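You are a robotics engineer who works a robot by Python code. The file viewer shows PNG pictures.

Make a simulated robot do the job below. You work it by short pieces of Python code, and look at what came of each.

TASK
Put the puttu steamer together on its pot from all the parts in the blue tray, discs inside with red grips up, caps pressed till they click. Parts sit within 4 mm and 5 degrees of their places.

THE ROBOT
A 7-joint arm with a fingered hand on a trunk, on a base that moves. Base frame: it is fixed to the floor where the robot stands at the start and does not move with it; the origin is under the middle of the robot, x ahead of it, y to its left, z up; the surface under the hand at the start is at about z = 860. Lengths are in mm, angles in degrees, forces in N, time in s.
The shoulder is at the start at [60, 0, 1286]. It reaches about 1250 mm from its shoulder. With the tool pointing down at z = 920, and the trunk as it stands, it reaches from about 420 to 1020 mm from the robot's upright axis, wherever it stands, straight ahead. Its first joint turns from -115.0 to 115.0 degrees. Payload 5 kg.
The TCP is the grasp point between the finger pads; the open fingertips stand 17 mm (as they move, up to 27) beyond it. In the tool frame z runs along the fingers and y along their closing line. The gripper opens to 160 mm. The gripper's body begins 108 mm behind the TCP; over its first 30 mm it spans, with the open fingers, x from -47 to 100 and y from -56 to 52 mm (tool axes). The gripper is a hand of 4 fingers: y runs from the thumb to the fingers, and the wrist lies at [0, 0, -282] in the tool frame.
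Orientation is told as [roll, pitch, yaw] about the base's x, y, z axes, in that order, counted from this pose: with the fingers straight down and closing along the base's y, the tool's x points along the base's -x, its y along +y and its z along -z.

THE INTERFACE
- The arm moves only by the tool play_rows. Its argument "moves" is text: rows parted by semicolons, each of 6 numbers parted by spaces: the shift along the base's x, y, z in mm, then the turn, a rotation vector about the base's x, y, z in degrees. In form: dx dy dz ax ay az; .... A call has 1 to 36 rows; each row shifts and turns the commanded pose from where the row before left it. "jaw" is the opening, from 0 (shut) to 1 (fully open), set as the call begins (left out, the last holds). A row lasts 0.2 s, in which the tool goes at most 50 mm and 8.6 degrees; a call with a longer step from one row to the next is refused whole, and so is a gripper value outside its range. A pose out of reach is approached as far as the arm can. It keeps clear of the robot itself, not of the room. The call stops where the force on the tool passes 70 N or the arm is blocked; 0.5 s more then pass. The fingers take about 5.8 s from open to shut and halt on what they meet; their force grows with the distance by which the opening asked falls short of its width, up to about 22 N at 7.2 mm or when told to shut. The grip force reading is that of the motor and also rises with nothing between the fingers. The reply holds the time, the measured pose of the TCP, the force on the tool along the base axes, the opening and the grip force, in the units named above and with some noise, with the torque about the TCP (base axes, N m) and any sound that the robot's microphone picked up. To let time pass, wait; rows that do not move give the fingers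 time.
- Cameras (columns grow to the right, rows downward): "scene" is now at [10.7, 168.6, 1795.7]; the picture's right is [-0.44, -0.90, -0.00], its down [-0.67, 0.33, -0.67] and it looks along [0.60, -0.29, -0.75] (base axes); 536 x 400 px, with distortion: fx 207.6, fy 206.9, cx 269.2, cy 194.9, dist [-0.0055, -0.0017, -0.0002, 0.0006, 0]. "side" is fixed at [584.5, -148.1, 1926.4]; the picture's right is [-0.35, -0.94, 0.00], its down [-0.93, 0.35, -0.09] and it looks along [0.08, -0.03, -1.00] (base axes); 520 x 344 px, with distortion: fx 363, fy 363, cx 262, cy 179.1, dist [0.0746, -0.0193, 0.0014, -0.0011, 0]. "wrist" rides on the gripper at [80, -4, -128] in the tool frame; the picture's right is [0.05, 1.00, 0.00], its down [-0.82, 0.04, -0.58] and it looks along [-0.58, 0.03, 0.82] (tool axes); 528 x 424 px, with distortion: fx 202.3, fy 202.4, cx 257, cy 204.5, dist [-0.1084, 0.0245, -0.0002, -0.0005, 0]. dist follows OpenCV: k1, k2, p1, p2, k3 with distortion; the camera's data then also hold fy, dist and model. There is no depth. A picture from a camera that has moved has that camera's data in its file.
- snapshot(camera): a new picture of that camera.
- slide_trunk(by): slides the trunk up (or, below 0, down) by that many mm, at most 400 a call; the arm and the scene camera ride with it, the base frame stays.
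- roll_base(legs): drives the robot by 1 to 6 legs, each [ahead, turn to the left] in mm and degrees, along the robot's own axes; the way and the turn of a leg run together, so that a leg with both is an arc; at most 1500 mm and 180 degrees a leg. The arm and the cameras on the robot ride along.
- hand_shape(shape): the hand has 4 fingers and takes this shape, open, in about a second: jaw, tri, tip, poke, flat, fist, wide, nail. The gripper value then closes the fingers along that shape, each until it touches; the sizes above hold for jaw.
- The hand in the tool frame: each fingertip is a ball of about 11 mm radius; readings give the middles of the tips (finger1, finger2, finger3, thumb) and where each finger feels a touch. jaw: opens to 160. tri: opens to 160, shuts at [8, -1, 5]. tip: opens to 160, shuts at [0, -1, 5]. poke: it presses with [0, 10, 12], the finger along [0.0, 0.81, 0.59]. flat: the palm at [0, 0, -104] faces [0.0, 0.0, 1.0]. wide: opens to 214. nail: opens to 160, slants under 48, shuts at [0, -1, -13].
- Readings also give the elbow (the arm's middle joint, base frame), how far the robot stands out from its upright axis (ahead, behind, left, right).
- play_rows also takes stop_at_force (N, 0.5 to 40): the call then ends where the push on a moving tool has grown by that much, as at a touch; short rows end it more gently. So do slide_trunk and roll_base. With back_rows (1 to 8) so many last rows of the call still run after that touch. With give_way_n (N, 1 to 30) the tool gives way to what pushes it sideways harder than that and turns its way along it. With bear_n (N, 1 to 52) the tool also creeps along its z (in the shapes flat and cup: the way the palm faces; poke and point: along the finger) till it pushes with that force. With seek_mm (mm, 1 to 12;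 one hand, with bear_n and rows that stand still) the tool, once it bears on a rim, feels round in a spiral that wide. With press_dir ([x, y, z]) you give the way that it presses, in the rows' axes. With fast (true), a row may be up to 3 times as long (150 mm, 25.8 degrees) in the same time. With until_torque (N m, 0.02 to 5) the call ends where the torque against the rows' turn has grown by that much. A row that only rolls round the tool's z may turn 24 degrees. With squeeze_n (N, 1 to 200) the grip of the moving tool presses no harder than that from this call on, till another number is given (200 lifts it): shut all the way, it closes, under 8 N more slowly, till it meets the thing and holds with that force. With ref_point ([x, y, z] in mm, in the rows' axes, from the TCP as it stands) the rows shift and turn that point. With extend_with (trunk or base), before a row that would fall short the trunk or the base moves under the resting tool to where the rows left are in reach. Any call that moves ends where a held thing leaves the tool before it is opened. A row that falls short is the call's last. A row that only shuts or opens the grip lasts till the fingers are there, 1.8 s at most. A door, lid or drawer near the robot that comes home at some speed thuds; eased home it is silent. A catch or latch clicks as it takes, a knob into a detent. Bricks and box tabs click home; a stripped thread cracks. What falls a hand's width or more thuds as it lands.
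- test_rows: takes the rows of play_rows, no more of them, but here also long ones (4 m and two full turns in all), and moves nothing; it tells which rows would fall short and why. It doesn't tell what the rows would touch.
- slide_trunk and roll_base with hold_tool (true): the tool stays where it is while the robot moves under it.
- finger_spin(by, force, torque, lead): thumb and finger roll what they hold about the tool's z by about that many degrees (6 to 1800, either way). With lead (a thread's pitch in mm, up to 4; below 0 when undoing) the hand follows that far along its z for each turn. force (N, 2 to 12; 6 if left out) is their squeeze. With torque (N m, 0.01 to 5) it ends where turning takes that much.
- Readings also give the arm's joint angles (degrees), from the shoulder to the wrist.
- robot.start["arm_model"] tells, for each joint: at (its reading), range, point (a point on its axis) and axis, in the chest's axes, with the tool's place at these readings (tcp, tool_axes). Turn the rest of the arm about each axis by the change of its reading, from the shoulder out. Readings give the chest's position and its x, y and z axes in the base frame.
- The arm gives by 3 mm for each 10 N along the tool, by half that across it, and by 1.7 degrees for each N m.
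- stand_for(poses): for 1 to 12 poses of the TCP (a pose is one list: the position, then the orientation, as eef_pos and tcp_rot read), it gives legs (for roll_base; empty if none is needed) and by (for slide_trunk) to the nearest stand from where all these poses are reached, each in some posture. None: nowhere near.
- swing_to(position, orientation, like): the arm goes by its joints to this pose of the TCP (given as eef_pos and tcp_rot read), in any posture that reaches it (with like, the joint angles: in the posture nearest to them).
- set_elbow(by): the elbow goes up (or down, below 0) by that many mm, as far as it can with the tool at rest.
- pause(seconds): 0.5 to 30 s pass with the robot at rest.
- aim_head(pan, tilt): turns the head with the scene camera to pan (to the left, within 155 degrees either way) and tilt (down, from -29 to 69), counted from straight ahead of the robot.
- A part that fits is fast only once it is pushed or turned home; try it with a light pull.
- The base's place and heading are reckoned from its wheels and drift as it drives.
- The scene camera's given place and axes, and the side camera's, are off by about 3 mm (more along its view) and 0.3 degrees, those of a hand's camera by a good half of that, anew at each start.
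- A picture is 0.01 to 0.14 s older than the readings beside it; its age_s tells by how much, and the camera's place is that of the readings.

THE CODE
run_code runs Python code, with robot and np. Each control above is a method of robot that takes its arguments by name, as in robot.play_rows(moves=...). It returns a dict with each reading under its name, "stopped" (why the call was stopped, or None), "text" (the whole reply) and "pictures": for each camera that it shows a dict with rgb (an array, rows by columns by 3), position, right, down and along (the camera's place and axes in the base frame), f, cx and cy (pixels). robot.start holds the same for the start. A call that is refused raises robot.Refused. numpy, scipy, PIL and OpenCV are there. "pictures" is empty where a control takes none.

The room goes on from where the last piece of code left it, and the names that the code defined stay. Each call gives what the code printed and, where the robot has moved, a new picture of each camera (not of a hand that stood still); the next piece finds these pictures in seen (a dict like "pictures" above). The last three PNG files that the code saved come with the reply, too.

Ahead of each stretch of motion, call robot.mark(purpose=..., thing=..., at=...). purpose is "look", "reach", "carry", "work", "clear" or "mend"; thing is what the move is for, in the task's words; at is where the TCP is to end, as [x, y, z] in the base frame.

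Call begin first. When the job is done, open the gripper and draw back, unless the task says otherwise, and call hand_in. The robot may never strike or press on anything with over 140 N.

Request:
begin()

```text
The code runs in /workdir/runs/start0.
time: 0.0
eef_pos: [499.5, -397.0, 1168.1]
tcp_rot: [-0.2, 0.0, 0.0]
force: [0.0, 0.7, 0.3]
torque: [-0.02, 0.01, 0.0]
width: 160.0
finger_force: 0.0
shape: jaw
fingertips: [[30.2, 90.4, 6.7], [0.4, 89.3, 6.9], [-30.2, 91.0, 7.0], [-0.6, -92.1, 3.6]]
joint angles: [59.9, 23.2, 21.7, 111.2, -11.4, 47.6, -122.1]
elbow: [190.1, -194.3, 1728.0]
trunk travel left (down, up): [-641.0, 349.0]
robot x, y, heading: [-4.4, -1.4, 0.0]
stands out: [568.0, 310.0, 350.0, 506.0]
chest position: [-1.1, 0.0, 1284.8]
chest axes: [[1.0, 0.0, 0.0], [0.0, 1.0, 0.0001], [0.0, -0.0001, 1.0]]
head pan, tilt: [-26.0, 48.2]
at 0 s; pictures: scene, wrist, side
```

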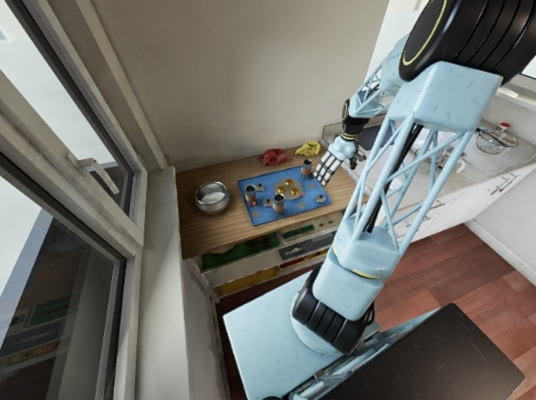

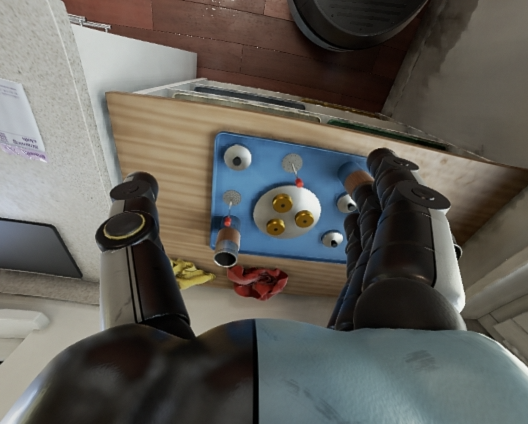

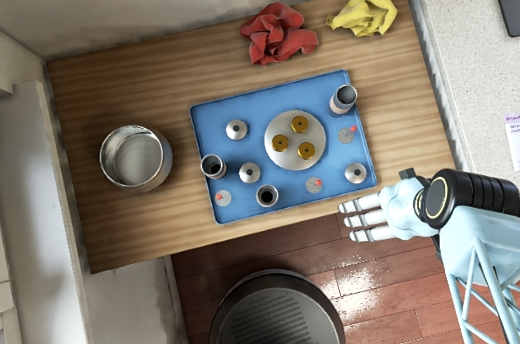

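```python
from PIL import Image
import cv2, json
print(robot.start.keys())
print({k:v for k,v in robot.start.items() if k not in ('pictures','text')})
P=robot.start['pictures']
for k,v in P.items():
    print(k,{a:b for a,b in v.items() if a!='rgb'})
def crop(pic,box,s,name):
    im=Image.fromarray(pic['rgb'] if isinstance(pic,dict) else pic).crop(box)
    im=im.resize((int(im.width*s),int(im.height*s)),Image.BICUBIC); im.save(name); return im
crop(P['side'],(85,50,395,240),5,'a.png')
crop(P['wrist'],(190,115,390,285),7,'b.png')
crop(P['scene'],(180,135,350,240),8,'c.png')
```

```text
dict_keys(['stopped', 'text', 'time', 'eef_pos', 'tcp_rot', 'force', 'torque', 'width', 'finger_force', 'shape', 'fingertips', 'joint angles', 'elbow', 'trunk travel left (down, up)', 'robot x, y, heading', 'stands out', 'chest position', 'chest axes', 'head pan, tilt', 'pictures', 'arm_model'])
{'stopped': None, 'time': 0.0, 'eef_pos': [499.5, -397.0, 1168.1], 'tcp_rot': [-0.2, 0.0, 0.0], 'force': [0.0, 0.7, 0.3], 'torque': [-0.02, 0.01, 0.0], 'width': 160.0, 'finger_force': 0.0, 'shape': 'jaw', 'fingertips': [[30.2, 90.4, 6.7], [0.4, 89.3, 6.9], [-30.2, 91.0, 7.0], [-0.6, -92.1, 3.6]], 'joint angles': [59.9, 23.2, 21.7, 111.2, -11.4, 47.6, -122.1], 'elbow': [190.1, -194.3, 1728.0], 'trunk travel left (down, up)': [-641.0, 349.0], 'robot x, y, heading': [-4.4, -1.4, 0.0], 'stands out': [568.0, 310.0, 350.0, 506.0], 'chest position': [-1.1, 0.0, 1284.8], 'chest axes': [[1.0, 0.0, 0.0], [0.0, 1.0, 0.0001], [0.0, -0.0001, 1.0]], 'head pan, tilt': [-26.0, 48.2], 'arm_model': {'at': [59.86, 23.18, 21.7, 111.2, -11.41, 47.61, -122.06], 'range': [[-112.0, 112.0], [-18.0, 155.0], [-147.0, 147.0], [2.0, 147.0], [-164.0, 164.0], [-115.0, 115.0], [-172.0, 172.0]], 'point': [[59.9, 0.1, -99.9], [59.9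, 0.1, 0.1], [89.5, -50.8, 137.8], [190.9, -193.7, 443.2], [303.0, -273.9, 375.2], [499.3, -396.9, 164.2], [499.3, -397.0, 94.2]], 'axis': [[0.0, -0.0001, -1.0], [0.8648, 0.5021, 0.0], [0.1976, -0.3403, 0.9193], [0.6329, 0.7605, 0.1455], [0.6265, -0.3925, -0.6734], [0.5303, 0.8478, -0.0008], [0.0004, -0.0013, -1.0]], 'slides': [False, False, False, False, False, False, False], 'tcp': [499.4, -397.2, -117.5], 'tool_axes': [[-1.0, -0.0006, -0.0004], [-0.0006, 1.0, -0.0013], [0.0004, -0.0013, -1.0]]}}
scene {'position': array([  10.7,  168.6, 1795.7]), 'right': array([-4.382e-01, -8.989e-01, -1.000e-04]), 'down': array([-0.6706,  0.327 , -0.6659]), 'along': array([ 0.5986, -0.2917, -0.7461]), 'f': 207.6, 'cx': 269.2, 'cy': 194.9, 'fy': 206.9, 'dist': array([-0.0055, -0.0017, -0.0002,  0.0006,  0.    ]), 'model': 'radial', 'age_s': 0.135}
wrist {'position': array([ 419.3, -400.8, 1297.5]), 'right': array([-0.0519,  0.9986, -0.0019]), 'down': array([0.8146, 0.0433, 0.5784]), 'along': array([ 0.5777,  0.0285, -0.8158]), 'f': 202.3, 'cx': 257.0, 'cy': 204.5, 'fy': 202.4, 'dist': array([-0.1084,  0.0245, -0.0002, -0.0005,  0.    ]), 'model': 'radial', 'age_s': 0.132}
side {'position': array([ 584.5, -148.1, 1926.4]), 'right': array([-0.3501, -0.9367,  0.    ]), 'down': array([-0.9329,  0.3487, -0.0894]), 'along': array([ 0.0838, -0.0313, -0.996 ]), 'f': 363.0, 'cx': 262.0, 'cy': 179.1, 'fy': 363.0, 'dist': array([ 0.0746, -0.0193,  0.0014, -0.0011,  0.    ]), 'model': 'radial', 'age_s': 0.125}
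at 0 s; pictures: a.png, b.png, c.png
```

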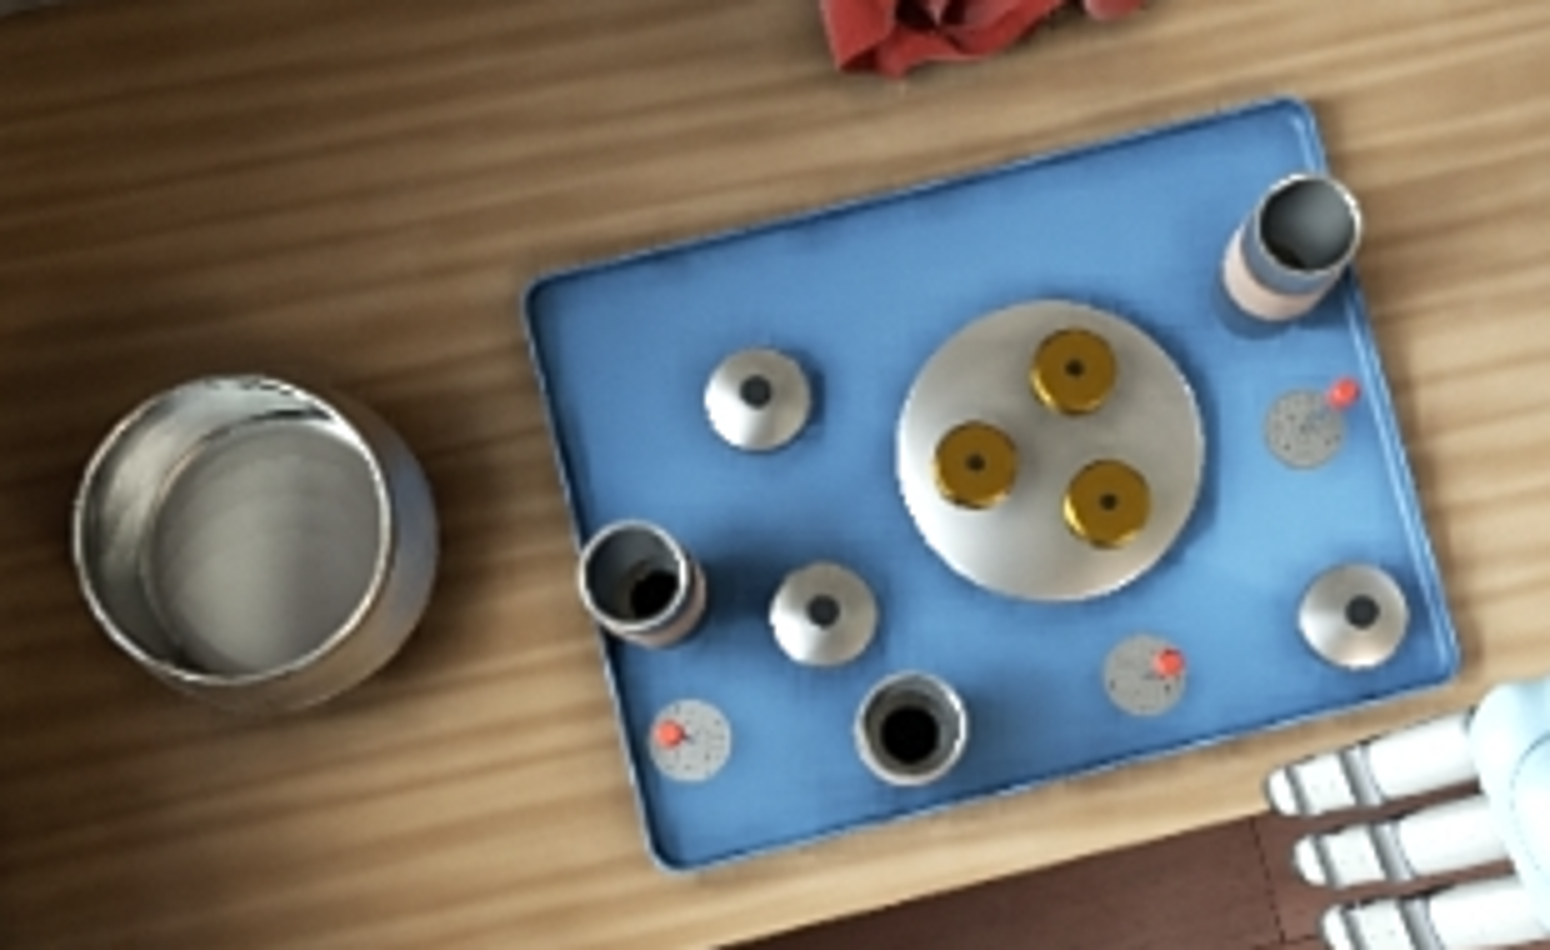

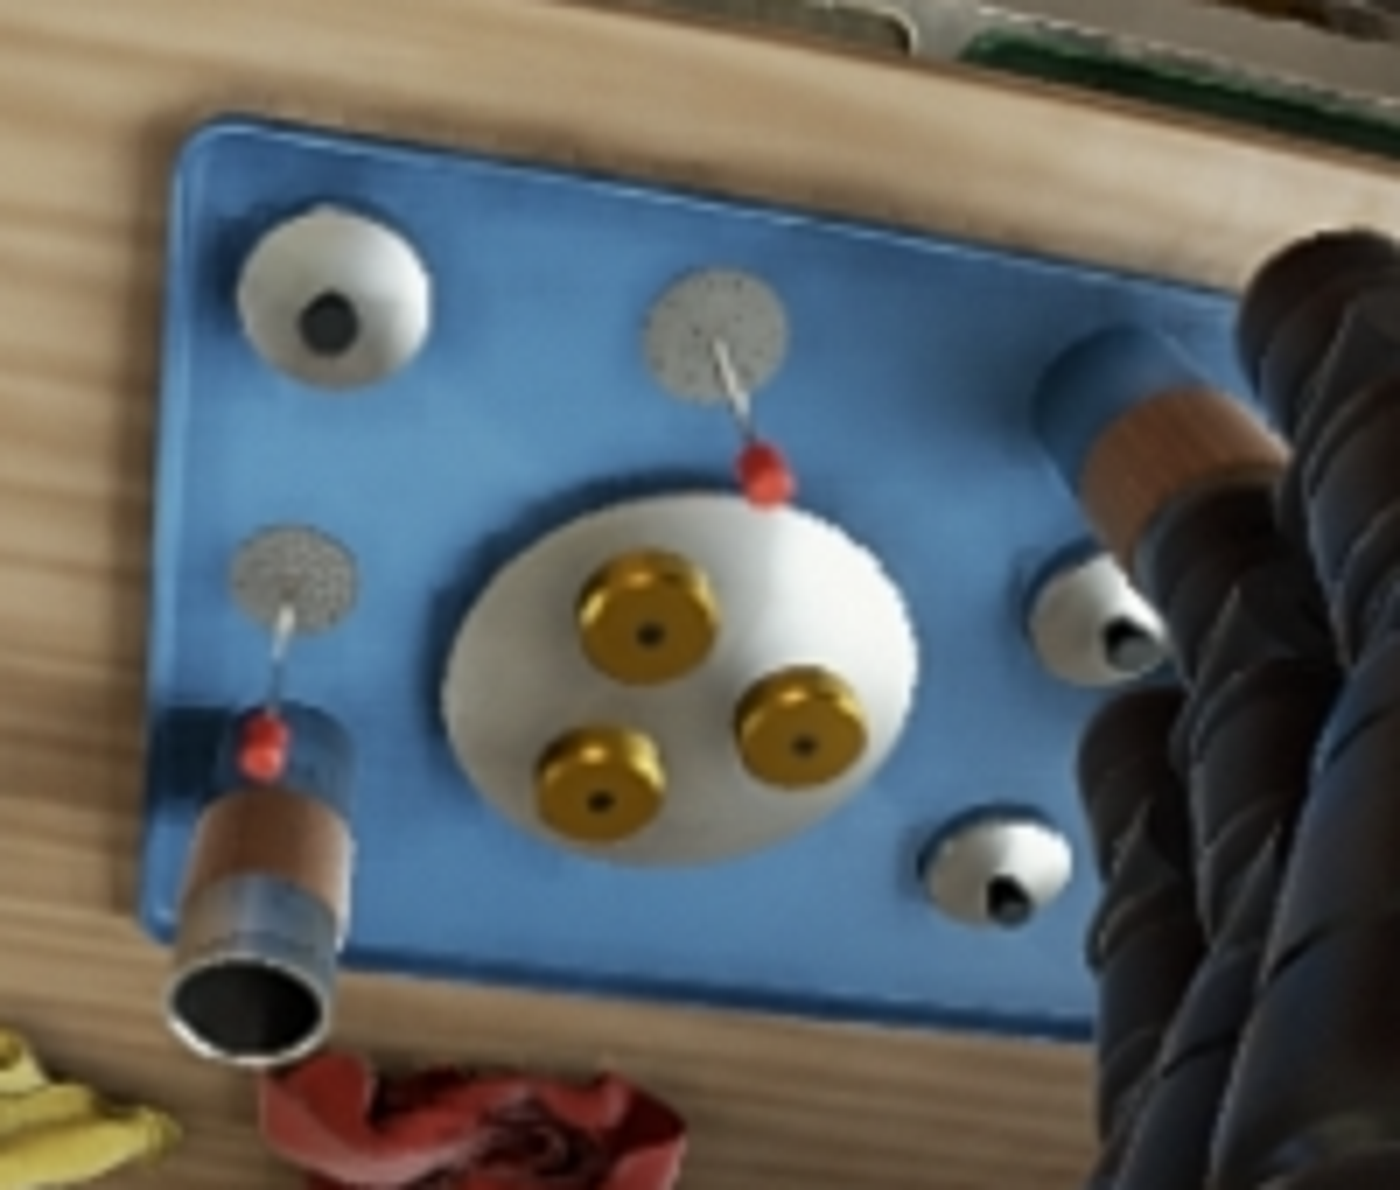

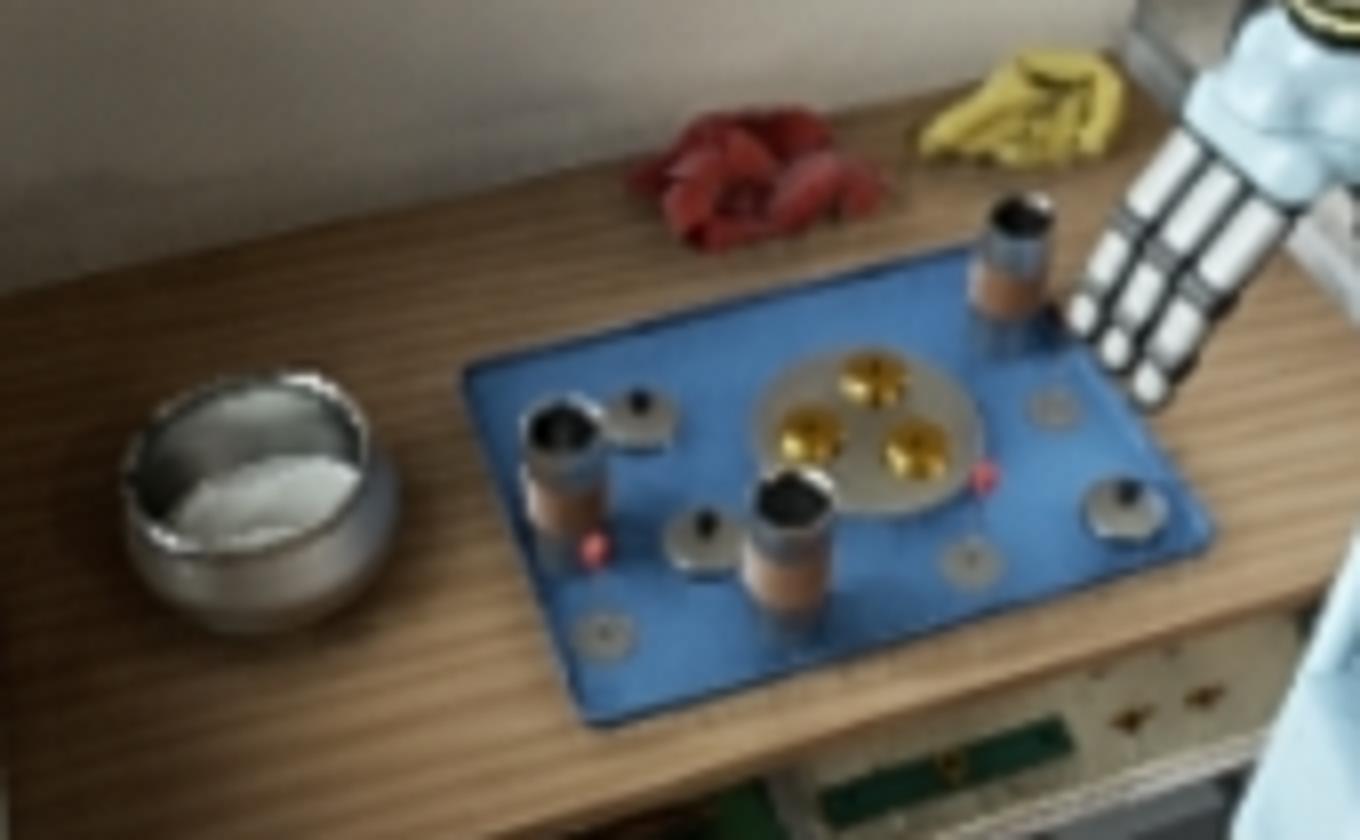

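```python
from scipy.spatial.transform import Rotation as Rot
from scipy.optimize import least_squares
def snap(cam,n=8):
    acc=None
    for i in range(n):
        r=robot.snapshot(camera=cam); p=r['pictures'][cam]
        acc=p['rgb'].astype(float) if acc is None else acc+p['rgb']
    q=dict(p); q['rgbf']=acc/n; q['rgb']=np.clip(acc/n+.5,0,255).astype(np.uint8); q['r']={k:v for k,v in r.items() if k!='pictures'}
    return q
def KD(c): return np.array([[c['f'],0,c['cx']],[0,c.get('fy',c['f']),c['cy']],[0,0,1.]]),np.array(c['dist'],float)
def RM(c):
    R=np.array([c['right'],c['down'],c['along']],float); u,s,vt=np.linalg.svd(R); return u@vt
def proj(c,X):
    X=np.atleast_2d(np.array(X,float)); Y=(X-c['position'])@RM(c).T
    x=Y[:,0]/Y[:,2]; y=Y[:,1]/Y[:,2]; k1,k2,p1,p2,k3=c['dist']; r2=x*x+y*y
    f=1+k1*r2+k2*r2*r2+k3*r2**3
    xd=x*f+2*p1*x*y+p2*(r2+2*x*x); yd=y*f+p1*(r2+2*y*y)+2*p2*x*y
    return np.c_[c['f']*xd+c['cx'],c['fy']*yd+c['cy']]
def ray(c,uv):
    K,D=KD(c); p=cv2.undistortPointsIter(np.array(uv,float).reshape(-1,1,2),K,D,None,None,(3,100,1e-9)).reshape(-1,2)
    d=np.c_[p,np.ones(len(p))]@RM(c); return d/np.linalg.norm(d,axis=1)[:,None]
def onz(c,uv,z):
    d=ray(c,uv); t=(z-c['position'][2])/d[:,2]; return (c['position']+d*t[:,None]).squeeze()
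def tri(obs):
    A=np.zeros((3,3));b=np.zeros(3)
    for c,uv in obs:
        d=ray(c,uv)[0]; M=np.eye(3)-np.outer(d,d); A+=M; b+=M@c['position']
    X=np.linalg.solve(A,b)
    return X.round(1),[ (proj(c,X)[0]-uv).round(2) for c,uv in obs]
S0=snap('side',16);W0=snap('wrist',16);C0=snap('scene',16)
print(S0['r']['time'],C0['r']['time'])
print(np.abs(S0['rgbf']-P['side']['rgb']).mean(),np.abs(W0['rgbf']-P['wrist']['rgb']).mean(),np.abs(C0['rgbf']-P['scene']['rgb']).mean())
def view(c,box,s,name,pts=None,curves=None,gamma=1.0,grid=10):
    x0,y0,x1,y1=box
    img=c['rgb']
    if gamma!=1: img=(255*(img/255.)**gamma).astype(np.uint8)
    M=np.array([[s,0,-x0*s],[0,s,-y0*s]],float)
    im=cv2.warpAffine(img,M,(int((x1-x0)*s),int((y1-y0)*s)),flags=cv2.INTER_CUBIC)
    if grid:
        for x in range(int(np.ceil(x0/grid)*grid),x1,grid):
            cv2.line(im,(int((x-x0)*s),0),(int((x-x0)*s),8),(255,255,0),1); cv2.putText(im,str(x),(int((x-x0)*s)+2,18),0,.4,(255,255,0),1)
        for y in range(int(np.ceil(y0/grid)*grid),y1,grid):
            cv2.line(im,(0,int((y-y0)*s)),(8,int((y-y0)*s)),(255,255,0),1); cv2.putText(im,str(y),(10,int((y-y0)*s)+4),0,.4,(255,255,0),1)
    for cu in (curves or []):
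        q=(proj(c,cu)-[x0,y0])*s
        for p in q:
            if np.all(np.abs(p)<1e4): cv2.circle(im,(int(round(p[0])),int(round(p[1]))),1,(0,255,0),-1)
    for X in (pts if pts is not None else []):
        p=(proj(c,X)[0]-[x0,y0])*s
        cv2.drawMarker(im,(int(round(p[0])),int(round(p[1]))),(255,0,255),0,10,1)
    if name: Image.fromarray(im).save(name)
    return im
view(S0,(250,70,380,210),10,'a.png')
view(S0,(90,105,290,225),8,'b.png')
view(W0,(205,135,365,275),9,'c.png')
```

```text
Traceback (most recent call last):
  File "code2", line 32, in <module>
    print(S0['r']['time'],C0['r']['time'])
          ~~~~~~~^^^^^^^^
KeyError: 'time'
at 0 s; pictures: none, as the robot has not moved
```

```python
print(S0['r'])
print(np.abs(S0['rgbf']-P['side']['rgb']).mean(),np.abs(W0['rgbf']-P['wrist']['rgb']).mean(),np.abs(C0['rgbf']-P['scene']['rgb']).mean())
def view(c,box,s,name,pts=None,curves=None,gamma=1.0,grid=10):
    x0,y0,x1,y1=box
    img=c['rgb']
    if gamma!=1: img=(255*(img/255.)**gamma).astype(np.uint8)
    M=np.array([[s,0,-x0*s],[0,s,-y0*s]],float)
    im=cv2.warpAffine(img,M,(int((x1-x0)*s),int((y1-y0)*s)),flags=cv2.INTER_CUBIC)
    if grid:
        for x in range(int(np.ceil(x0/grid)*grid),x1,grid):
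            cv2.line(im,(int((x-x0)*s),0),(int((x-x0)*s),8),(255,255,0),1); cv2.putText(im,str(x),(int((x-x0)*s)+2,18),0,.4,(255,255,0),1)
        for y in range(int(np.ceil(y0/grid)*grid),y1,grid):
            cv2.line(im,(0,int((y-y0)*s)),(8,int((y-y0)*s)),(255,255,0),1); cv2.putText(im,str(y),(10,int((y-y0)*s)+4),0,.4,(255,255,0),1)
    for cu in (curves or []):
        q=(proj(c,cu)-[x0,y0])*s
        for p in q:
            if np.all(np.abs(p)<1e4): cv2.circle(im,(int(round(p[0])),int(round(p[1]))),1,(0,255,0),-1)
    for X in (pts if pts is not None else []):
        p=(proj(c,X)[0]-[x0,y0])*s
        cv2.drawMarker(im,(int(round(p[0])),int(round(p[1]))),(255,0,255),0,10,1)
    if name: Image.fromarray(im).save(name)
    return im
view(S0,(250,70,380,210),10,'a.png')
view(S0,(90,105,290,225),8,'b.png')
view(W0,(205,135,365,275),9,'c.png')
```

```text
{'stopped': None, 'text': 'taken', 'taken': ''}
0.676263300350328 2.3050809539975226 0.6334734530472637
at 0 s; pictures: a.png, b.png, c.png
```

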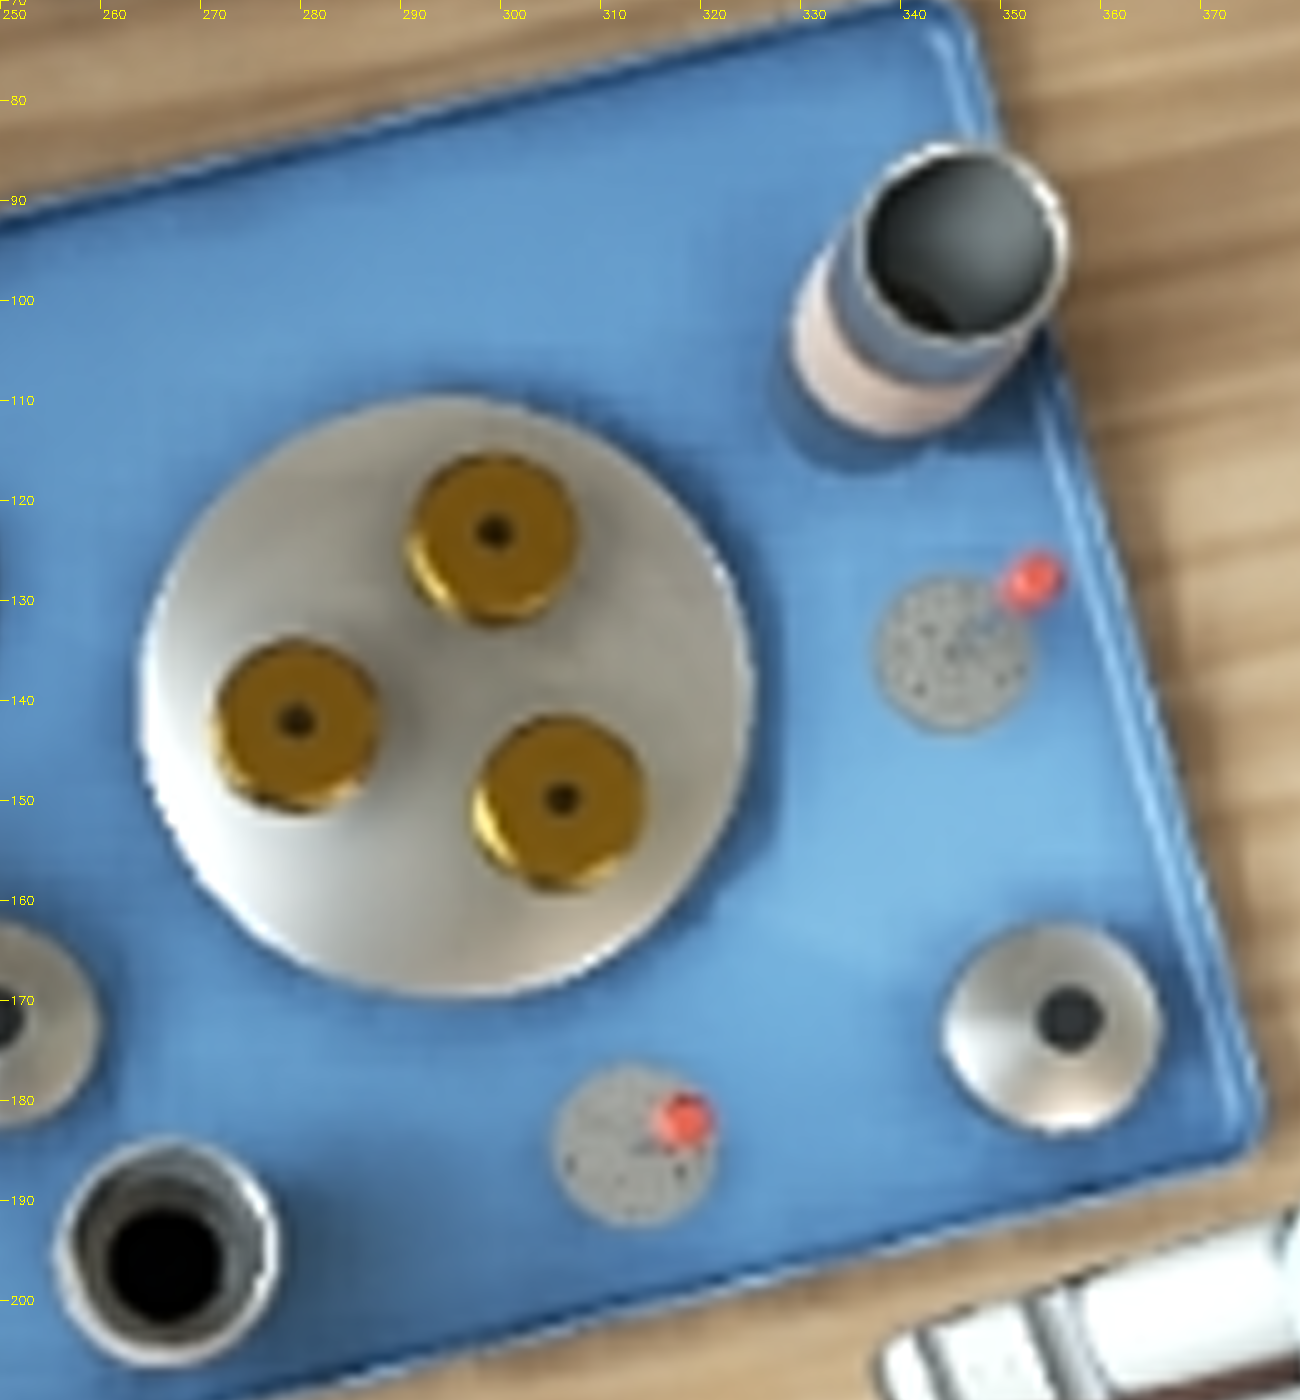

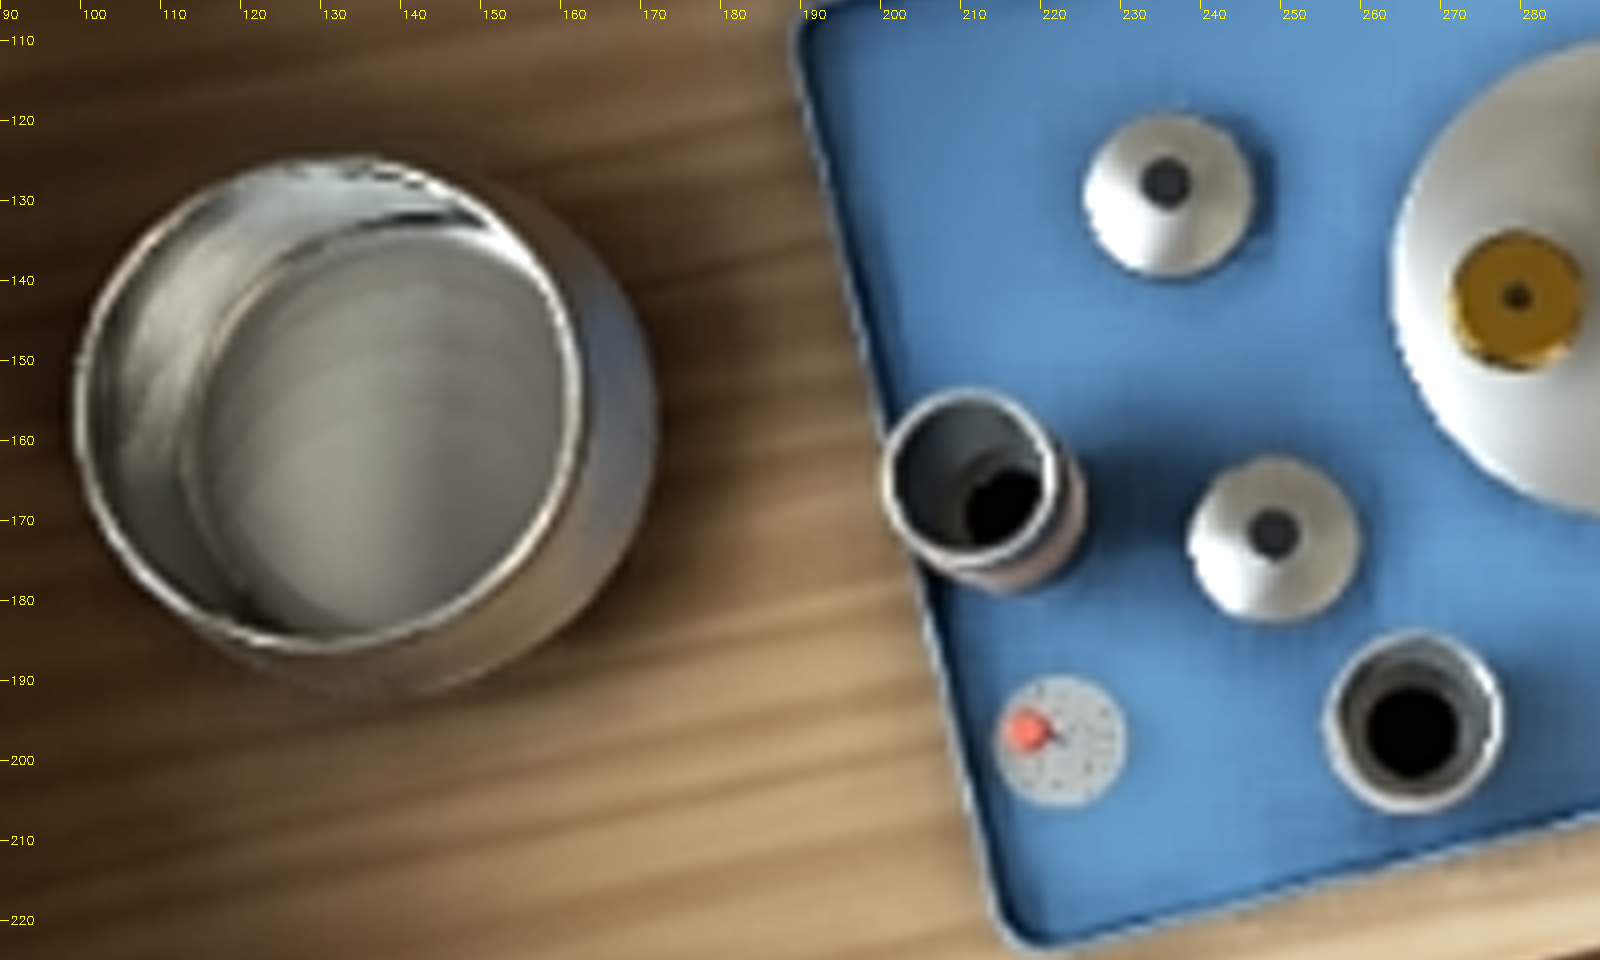

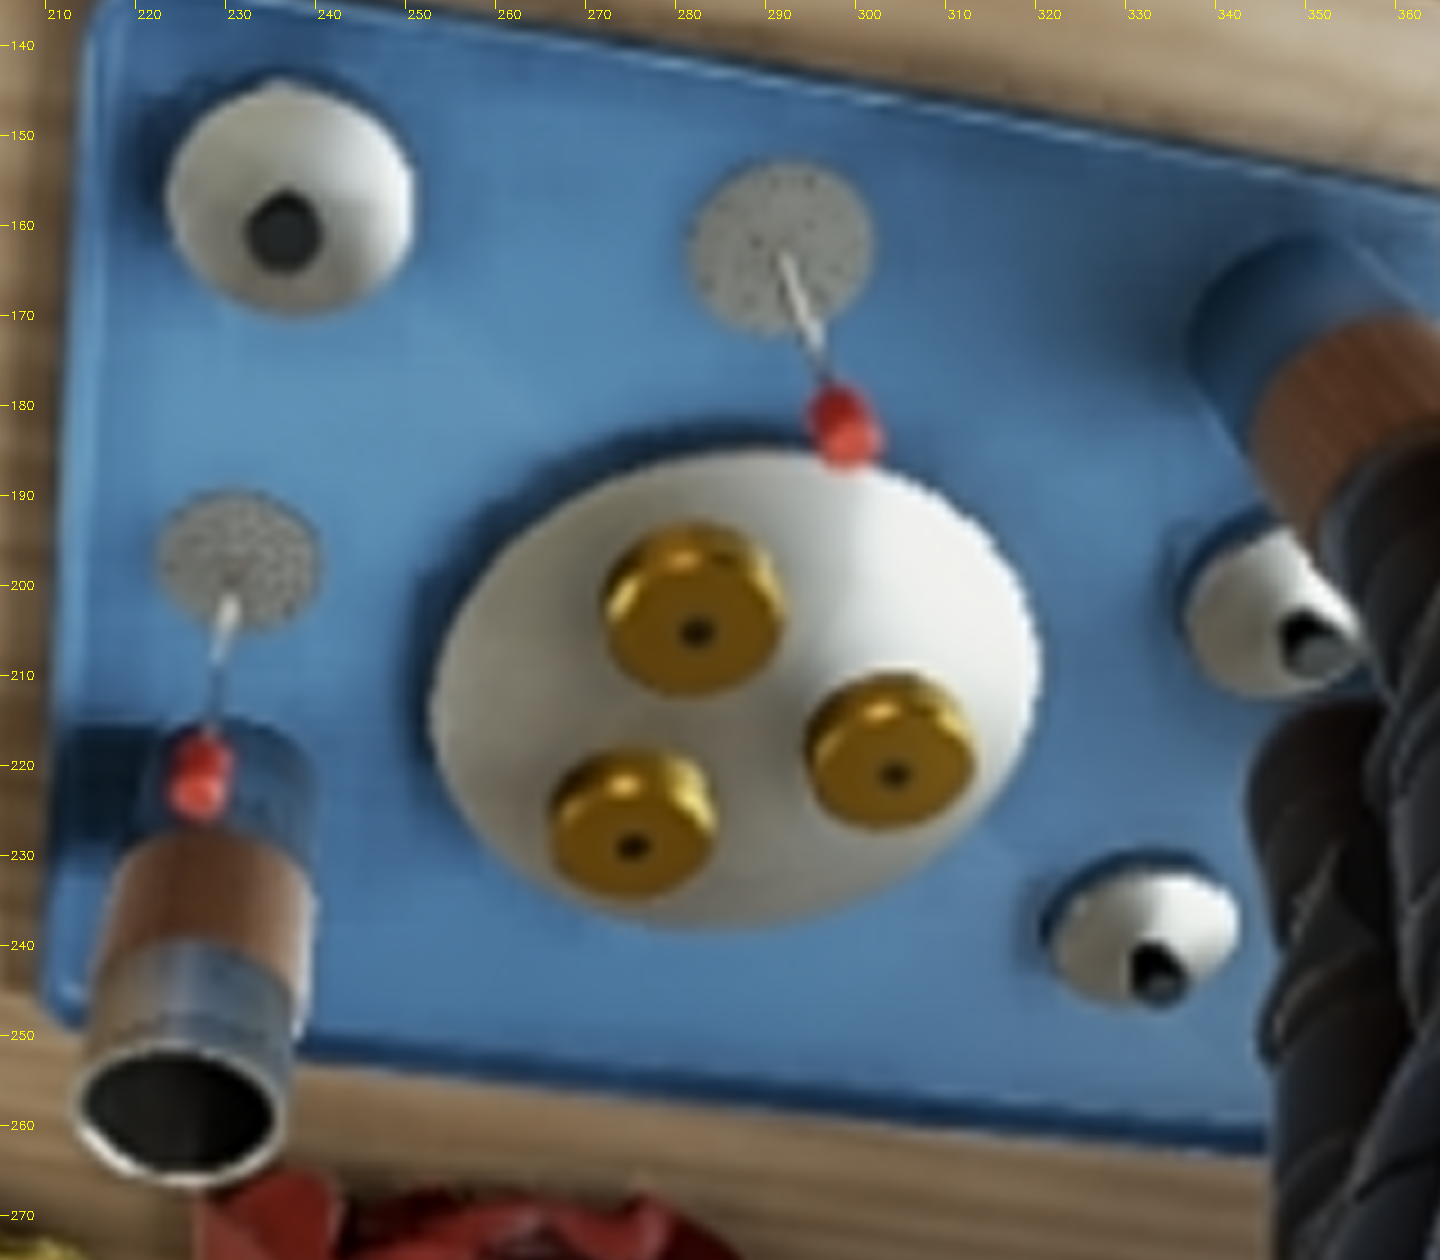

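```python
view(C0,(190,165,290,230),14,'a.png')
view(C0,(255,150,340,220),14,'b.png')
def s1(x,y): return np.array([250+x/10,70+y/10])
def s2(x,y): return np.array([90+x/8,105+y/8])
def w1(x,y): return np.array([205+x/9,135+y/9])
F={'n1':(s1(495,531),w1(633,847)),'n2':(s1(296,720),w1(895,775)),'n3':(s1(562,798),w1(697,633)),
'tubeA':(s1(962,243),w1(178,1113)),'discA':(s1(953,652),w1(238,562)),'gripA':(s1(1037,577),w1(197,797)),
'discB':(s1(635,1145),w1(782,247)),'gripB':(s1(687,1120),w1(849,443)),
'knobA':(s1(1072,1018),w1(283,238)),'capA':(s1(1052,1029),w1(291,200)),
'knobB':(s2(1166,182),w1(1160,985)),'knobC':(s2(1274,533),w1(1322,655)),'lid':(s1(447,697),w1(735,688))}
for k,(a,b) in F.items(): print(k,tri([(S0,a),(W0,b)]))
```

```text
n1 (array([ 784. , -336.1,  895.3]), [array([-0.7 ,  0.78]), array([-0.99,  0.5 ])])
n2 (array([ 752., -263.,  896.]), [array([-0.57,  0.85]), array([-0.97,  0.59])])
n3 (array([ 704.5, -326.6,  896.1]), [array([-0.55,  0.71]), array([-0.9 ,  0.52])])
tubeA (array([ 794.3, -459.5,  992.4]), [array([-0.99,  0.63]), array([-1.2,  0.4])])
discA (array([ 708.8, -455.1,  864.3]), [array([-0.81,  0.64]), array([-1.07,  0.42])])
gripA (array([ 708. , -453.8,  967.2]), [array([-0.8 ,  0.54]), array([-1.09,  0.38])])
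discB (array([ 604. , -314.4,  867.7]), [array([-0.49,  0.93]), array([-1.07,  0.84])])
gripB (array([ 603.9, -314.2,  967.7]), [array([-0.47,  0.8 ]), array([-1.08,  0.76])])
knobA (array([ 594.9, -438.5,  897.1]), [array([-0.69,  0.67]), array([-1.13,  0.56])])
capA (array([ 594.2, -438.3,  875.3]), [array([-0.63,  0.63]), array([-1.02,  0.52])])
knobB (array([ 834.9, -159.5,  896.6]), [array([-0.5 ,  0.86]), array([-0.85,  0.52])])
knobC (array([ 701.1, -151.7,  899.6]), [array([-0.43,  1.07]), array([-1.09,  0.8 ])])
lid (array([ 746.7, -308.8,  866.1]), [array([-1.  ,  1.35]), array([-1.58,  0.93])])
at 0 s; pictures: a.png, b.png
```

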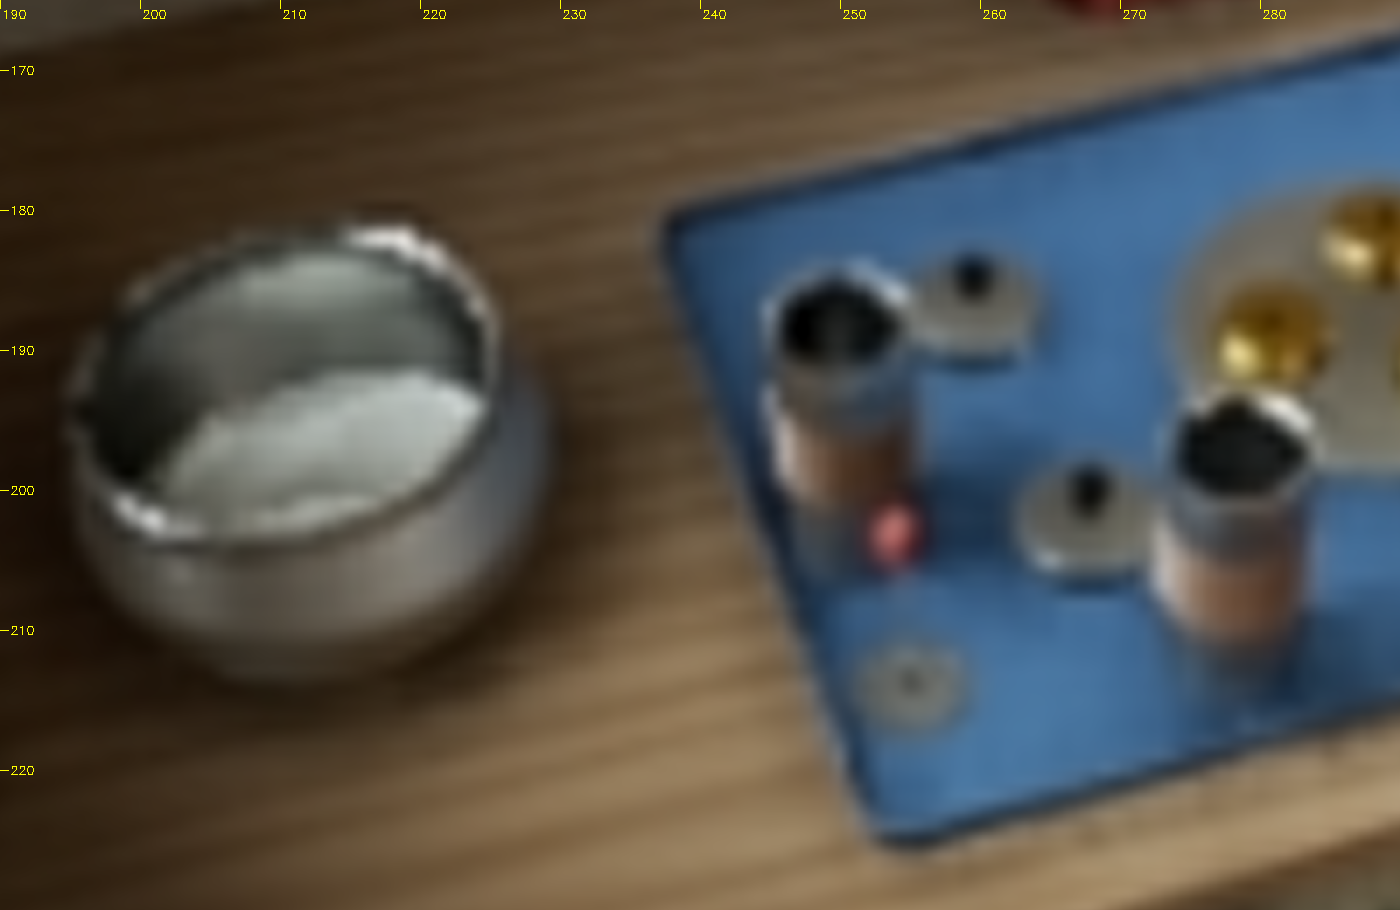

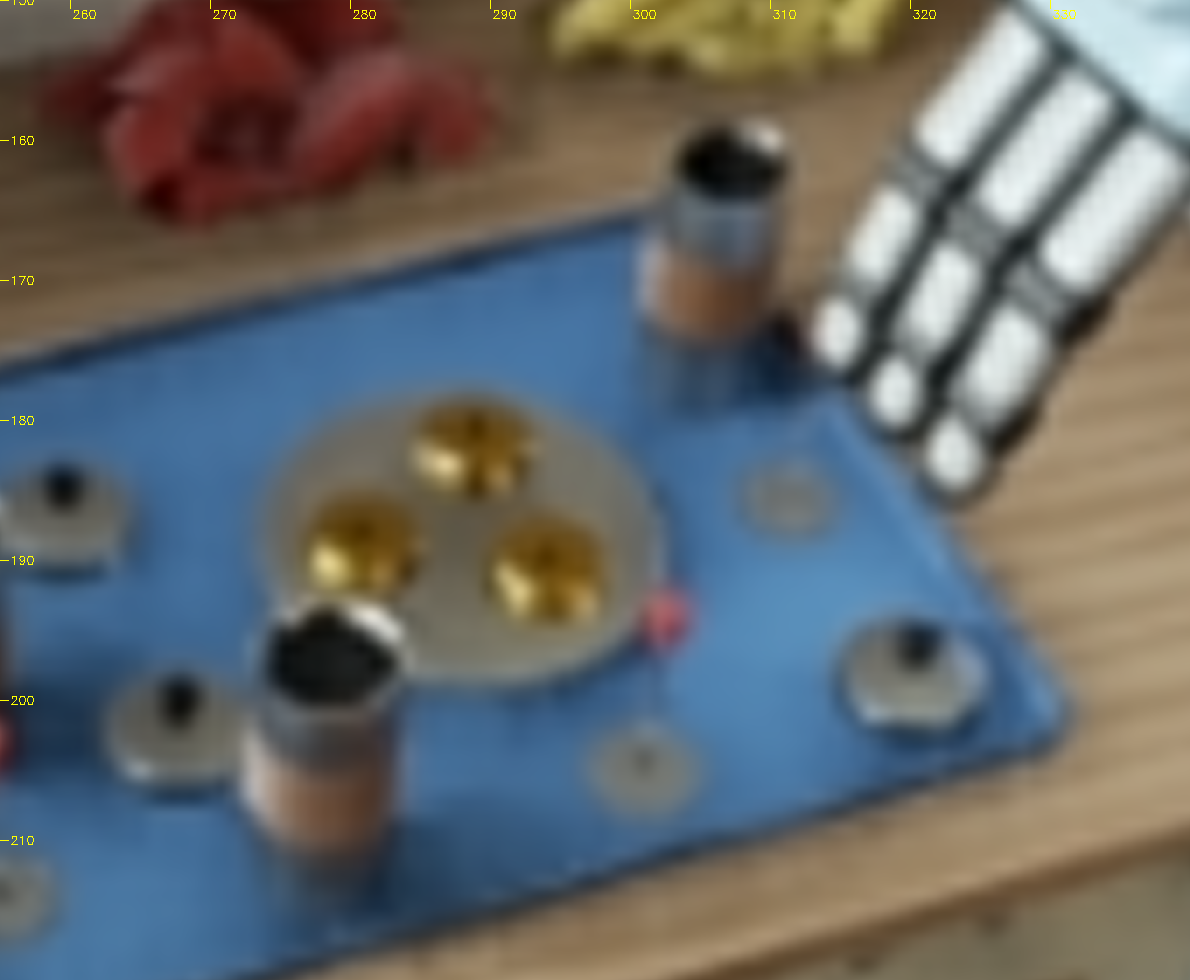

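```python
def c1(x,y): return np.array([190+x/14,165+y/14])
def c2(x,y): return np.array([255+x/14,150+y/14])
VIEWS={'S0':('side',S0),'W0':('wrist',W0),'C0':('scene',C0)}
OBS=[]
for k,(a,b) in F.items():
    if k=='lid': continue
    OBS+= [(k,'S0',a,.2),(k,'W0',b,.25)]
OBS+=[('n1','C0',c2(476,428),.4),('n2','C0',c2(364,529),.4),('n3','C0',c2(549,553),.4),('tubeA','C0',c2(731,160),.3),
('discA','C0',c2(790,499),.3),('discB','C0',c2(644,770),.3),('gripB','C0',c2(668,610),.4),('knobA','C0',c2(921,638),.4),('knobB','C0',c1(972,268),.4),('knobC','C0',c1(1090,482),.4),
('tubeB','C0',c1(1241,450),.3),('tubeB','S0',s2(1414,722),.2),('tubeC','C0',c1(839,322),.3),('tubeC','S0',s2(970,476),.2),
('discC','C0',c1(912,690),.3),('discC','S0',s2(1061,741),.2),('gripC','C0',c1(894,526),.4),('gripC','S0',s2(1024,729),.3),
('pot','C0',c1(286,385),.5),('pot','S0',s2(329,404),.3)]
def corr(c,p):
    d=dict(c); R=RM(c); d['position']=c['position']+p[:3]@R
    R2=Rot.from_rotvec(np.radians(p[3:6])).as_matrix()@R
    d['right'],d['down'],d['along']=R2; return d
SIG={'side':[3,3,5,.3,.3,.3],'scene':[3,3,5,.3,.3,.3],'wrist':[1.7,1.7,2.5,.18,.18,.18]}
CAL={k:np.zeros(6) for k in SIG}
def BA(verbose=True,extra=None):
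    global PT,CAL,VD
    names=sorted(set(o[0] for o in OBS)); vn=[v for v in VIEWS]
    X0=[]
    for n in names:
        X0.append(tri([(VIEWS[o[1]][1],o[2]) for o in OBS if o[0]==n])[0])
    cams=list(SIG)
    def unpack(x):
        cal={k:x[6*i:6*i+6] for i,k in enumerate(cams)}
        vd={v:x[18+6*i:24+6*i] for i,v in enumerate(vn)}
        o=18+6*len(vn)
        return cal,vd,{n:x[o+3*i:o+3+3*i] for i,n in enumerate(names)}
    def res(x):
        cal,vd,pt=unpack(x)
        cs={v:corr(VIEWS[v][1],cal[VIEWS[v][0]]+vd[v]) for v in vn}
        r=[]
        for v in vn:
            ob=[o for o in OBS if o[1]==v]
            if ob:
                r.append(((proj(cs[v],[pt[o[0]] for o in ob])-np.array([o[2] for o in ob]))/np.array([o[3] for o in ob])[:,None]).ravel())
        for k in cams: r.append(cal[k]/SIG[k])
        for v in vn: r.append(vd[v]/({'wrist':np.array([.3,.3,.3,.04,.04,.04]),'scene':np.array([.3,.3,.3,.03,.03,.03]),'side':np.array([.01,.01,.01,.001,.001,.001])}[VIEWS[v][0]]))
        if extra: r.append(np.array(extra(pt)))
        return np.concatenate(r)
    s=least_squares(res,np.r_[np.zeros(18+6*len(vn)),np.ravel(X0)],x_scale='jac')
    CAL,VD,PT=unpack(s.x)
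    sd=unpack(np.sqrt(np.diag(np.linalg.inv(s.jac.T@s.jac))))
    if verbose:
        print('cost',2*s.cost,len(s.fun)-len(s.x))
        for k in cams: print(k,CAL[k].round(2),sd[0][k].round(2))
        for n in names: print(n,PT[n].round(1),sd[2][n].round(1))
def ex(pt):
    r=[]
    for g in (['tubeA','tubeB','tubeC'],['discA','discB','discC'],['gripA','gripB','gripC'],['knobA','knobB','knobC'],['n1','n2','n3']):
        r+=[(pt[g[0]][2]-pt[g[1]][2])/.3,(pt[g[0]][2]-pt[g[2]][2])/.3]
    for a,b in (('discA','gripA'),('discB','gripB'),('discC','gripC'),('capA','knobA')):
        r+=list((pt[a][:2]-pt[b][:2])/.2)
    return r
BA(extra=ex)
def cc(c,k): return corr(c,CAL[k])
S=cc(S0,'side')
def dia(c,a,b,z): return np.linalg.norm(onz(c,a,z)-onz(c,b,z)).round(1)
print('pot',dia(S,s2(74,404),s2(584,404),PT['pot'][2]),dia(S,s2(329,154),s2(329,655),PT['pot'][2]))
print('lid',dia(S,s1(139,697),s1(757,697),875),dia(S,s1(447,395),s1(447,998),875))
print('tube',dia(S,s1(56,1252),s1(282,1252),992),dia(S,s1(76,1252),s1(262,1252),992),dia(S,s1(107,1265),s1(222,1265),880))
print('noz',dia(S,s1(213,720),s1(381,720),895),'disc',dia(S,s1(553,1145),s1(717,1145),866),'cap',dia(S,s1(943,1029),s1(1161,1029),875),'knob',dia(S,s1(1037,1019),s1(1104,1019),897),'grip',dia(S,s1(687,1093),s1(687,1149),965))
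```

```text
cost 16.23197269041163 55
side [0.8  0.43 1.46 0.21 0.17 0.14] [2.44 2.46 3.33 0.15 0.14 0.16]
scene [-1.72  0.5   0.12  0.18  0.3  -0.17] [2.65 2.65 4.08 0.15 0.15 0.19]
wrist [-0.35  0.21 -0.47  0.11 -0.02 -0.05] [1.6  1.59 2.26 0.15 0.15 0.14]
capA [ 593.2 -436.   877.1] [2.4 2.1 4.5]
discA [ 706.3 -451.7  868.6] [2.8 2.1 4.2]
discB [ 602.9 -312.5  868.6] [2.3 1.8 4.2]
discC [659.5 -51.3 868.6] [2.6 2.3 4.2]
gripA [ 706.3 -451.7  968.9] [2.8 2.1 3.5]
gripB [ 602.8 -312.4  968.8] [2.3 1.8 3.5]
gripC [659.6 -51.3 968.9] [2.6 2.3 3.5]
knobA [ 593.3 -436.   899.9] [2.4 2.1 4.1]
knobB [ 832.3 -157.9  899.8] [3.4 2.2 4.1]
knobC [ 700.1 -149.7  899.9] [2.7 2.1 4.1]
n1 [ 781.7 -333.9  897.8] [3.1 2.  4. ]
n2 [ 750.3 -261.1  897.8] [2.9 2.  4.1]
n3 [ 702.8 -324.5  897.8] [2.7 1.9 4.1]
pot [844.8 131.2 952.7] [3.8 3.5 6.2]
tubeA [ 791.4 -456.7  995.3] [3.  2.2 3.5]
tubeB [ 616.7 -171.1  995.3] [2.3 1.9 3.5]
tubeC [740.7 -64.7 995.3] [2.8 2.3 3.5]
pot 167.7 169.3
lid 180.6 178.5
tube 58.1 47.8 33.1
noz 48.2 disc 47.7 cap 62.5 knob 18.8 grip 14.9
at 0 s; pictures: none, as the robot has not moved
```

```python
R0=np.diag([-1.,1,-1])
def Rrpy(rpy): return Rot.from_euler('xyz',rpy,degrees=True)
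def Rtool(rpy): return Rrpy(rpy).as_matrix()@R0
LAST=robot.start
CMD={'p':np.array(robot.start['eef_pos'],float),'R':Rrpy([-0.1,0,0])}
def show(r):
    global LAST
    LAST=r
    keys=[k for k in r if k not in('pictures','text','elbow','stands out','chest axes','head pan, tilt','trunk travel left (down, up)')]
    print('; '.join(f'{k}: {r[k]}' for k in keys)); print('  CMD',CMD['p'].round(1),CMD['R'].as_euler('xyz',degrees=True).round(1))
def fmt(rows): return '; '.join(' '.join(f'{v:.3f}' for v in r) for r in rows)
def play(rows,**kw):
    rows=np.array(rows,float).reshape(-1,6)
    r=robot.play_rows(moves=fmt(rows),**kw)
    for q in rows:
        CMD['p']=CMD['p']+q[:3]; CMD['R']=Rot.from_rotvec(np.radians(q[3:]))*CMD['R']
    if r['stopped'] or 'bear_n' in kw or 'give_way_n' in kw: CMD['p']=np.array(r['eef_pos'],float)
    show(r); return r
def curve(pts,rad):
    pts=[np.array(p,float) for p in pts]; out=[pts[0]]
    for i in range(1,len(pts)-1):
        a,b,c=pts[i-1:i+2]; la=np.linalg.norm(b-a); lc=np.linalg.norm(c-b)
        rr=rad[i-1] if hasattr(rad,'__len__') else rad
        ra=min(rr,la*(1 if i==1 else .5)); rc=min(rr,lc*(1 if i==len(pts)-2 else .5))
        p0=b+(a-b)/la*ra; p2=b+(c-b)/lc*rc
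        for t in np.linspace(0,1,21): out.append((1-t)**2*p0+2*t*(1-t)*b+t*t*p2)
    out.append(pts[-1]); return np.array(out)
def plan(pts,rpy=None,v=42,rad=50,turn=(0,1),acc=12,w=7.5):
    C=curve([CMD['p']]+list(pts),rad); s=np.r_[0,np.cumsum(np.linalg.norm(np.diff(C,axis=0),axis=1))]; L=s[-1]
    if rpy is not None and not hasattr(rpy,'__len__'): rpy=[0,0,rpy]
    rv=np.zeros(3) if rpy is None else np.degrees((Rrpy(rpy)*CMD['R'].inv()).as_rotvec())
    for n in range(1,37):
        sp=np.minimum(np.minimum(np.arange(n)+.7,np.arange(n)[::-1]+.7)*acc,v)
        if sp.sum()<L and n<36: continue
        u=np.r_[0,np.cumsum(sp)]/sp.sum()
        t=np.clip((u-turn[0])/(turn[1]-turn[0]),0,1)
        if np.diff(t).max()*np.linalg.norm(rv)<=w: break
    Pp=np.c_[[np.interp(u*L,s,C[:,i]) for i in range(3)]].T
    return np.c_[np.diff(Pp,axis=0),np.diff(t)[:,None]*rv]
def go(pts,rpy=None,v=42,rad=50,turn=(0,1),acc=12,**kw):
    return play(plan(pts,rpy,v,rad,turn,acc),**kw)
Z=[0]*6
rows=plan([[734.6,-310.9,1120],[734.6,-310.9,985]],-66.9,rad=110,turn=(0,.8))
print(len(rows),robot.test_rows(moves=fmt(rows))['text'])
robot.mark(purpose='reach',thing='steamer lid with the three nozzles',at=[735,-311,895])
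r=play(rows,jaw=0.86)
W1=snap('wrist');S1=snap('side',4)
view(W1,(0,0,528,424),3,'a.png',grid=20)
```

```text
15 every row is in reach
fingertips at the last pose, as now bent (base frame): [[805.0, -248.0, 979.0], [817.0, -276.0, 979.0], [829.0, -304.0, 979.0], [650.0, -347.0, 981.0]]
stopped: None; time: 3.5; eef_pos: [734.1, -311.6, 984.2]; tcp_rot: [0.0, 0.0, -66.8]; force: [0.4, 0.2, -0.5]; torque: [0.02, 0.04, -0.02]; width: 136.4; finger_force: 0.0; shape: jaw; fingertips: [[29.5, 78.8, 6.1], [0.3, 78.7, 6.1], [-30.4, 78.8, 6.1], [0.6, -82.6, 3.8]]; joint angles: [27.8, 48.9, 4.5, 89.6, -5.0, 41.7, -44.2]; joints allow a turn about the tool's z of: [260.0, -160.0]; robot x, y, heading: [-4.4, -1.4, 0.0]; chest position: [-1.2, 0.0, 1284.8]
  CMD [ 734.6 -310.9  985. ] [  0.    0.  -66.9]
at 4 s; pictures: scene, wrist, side, a.png
```

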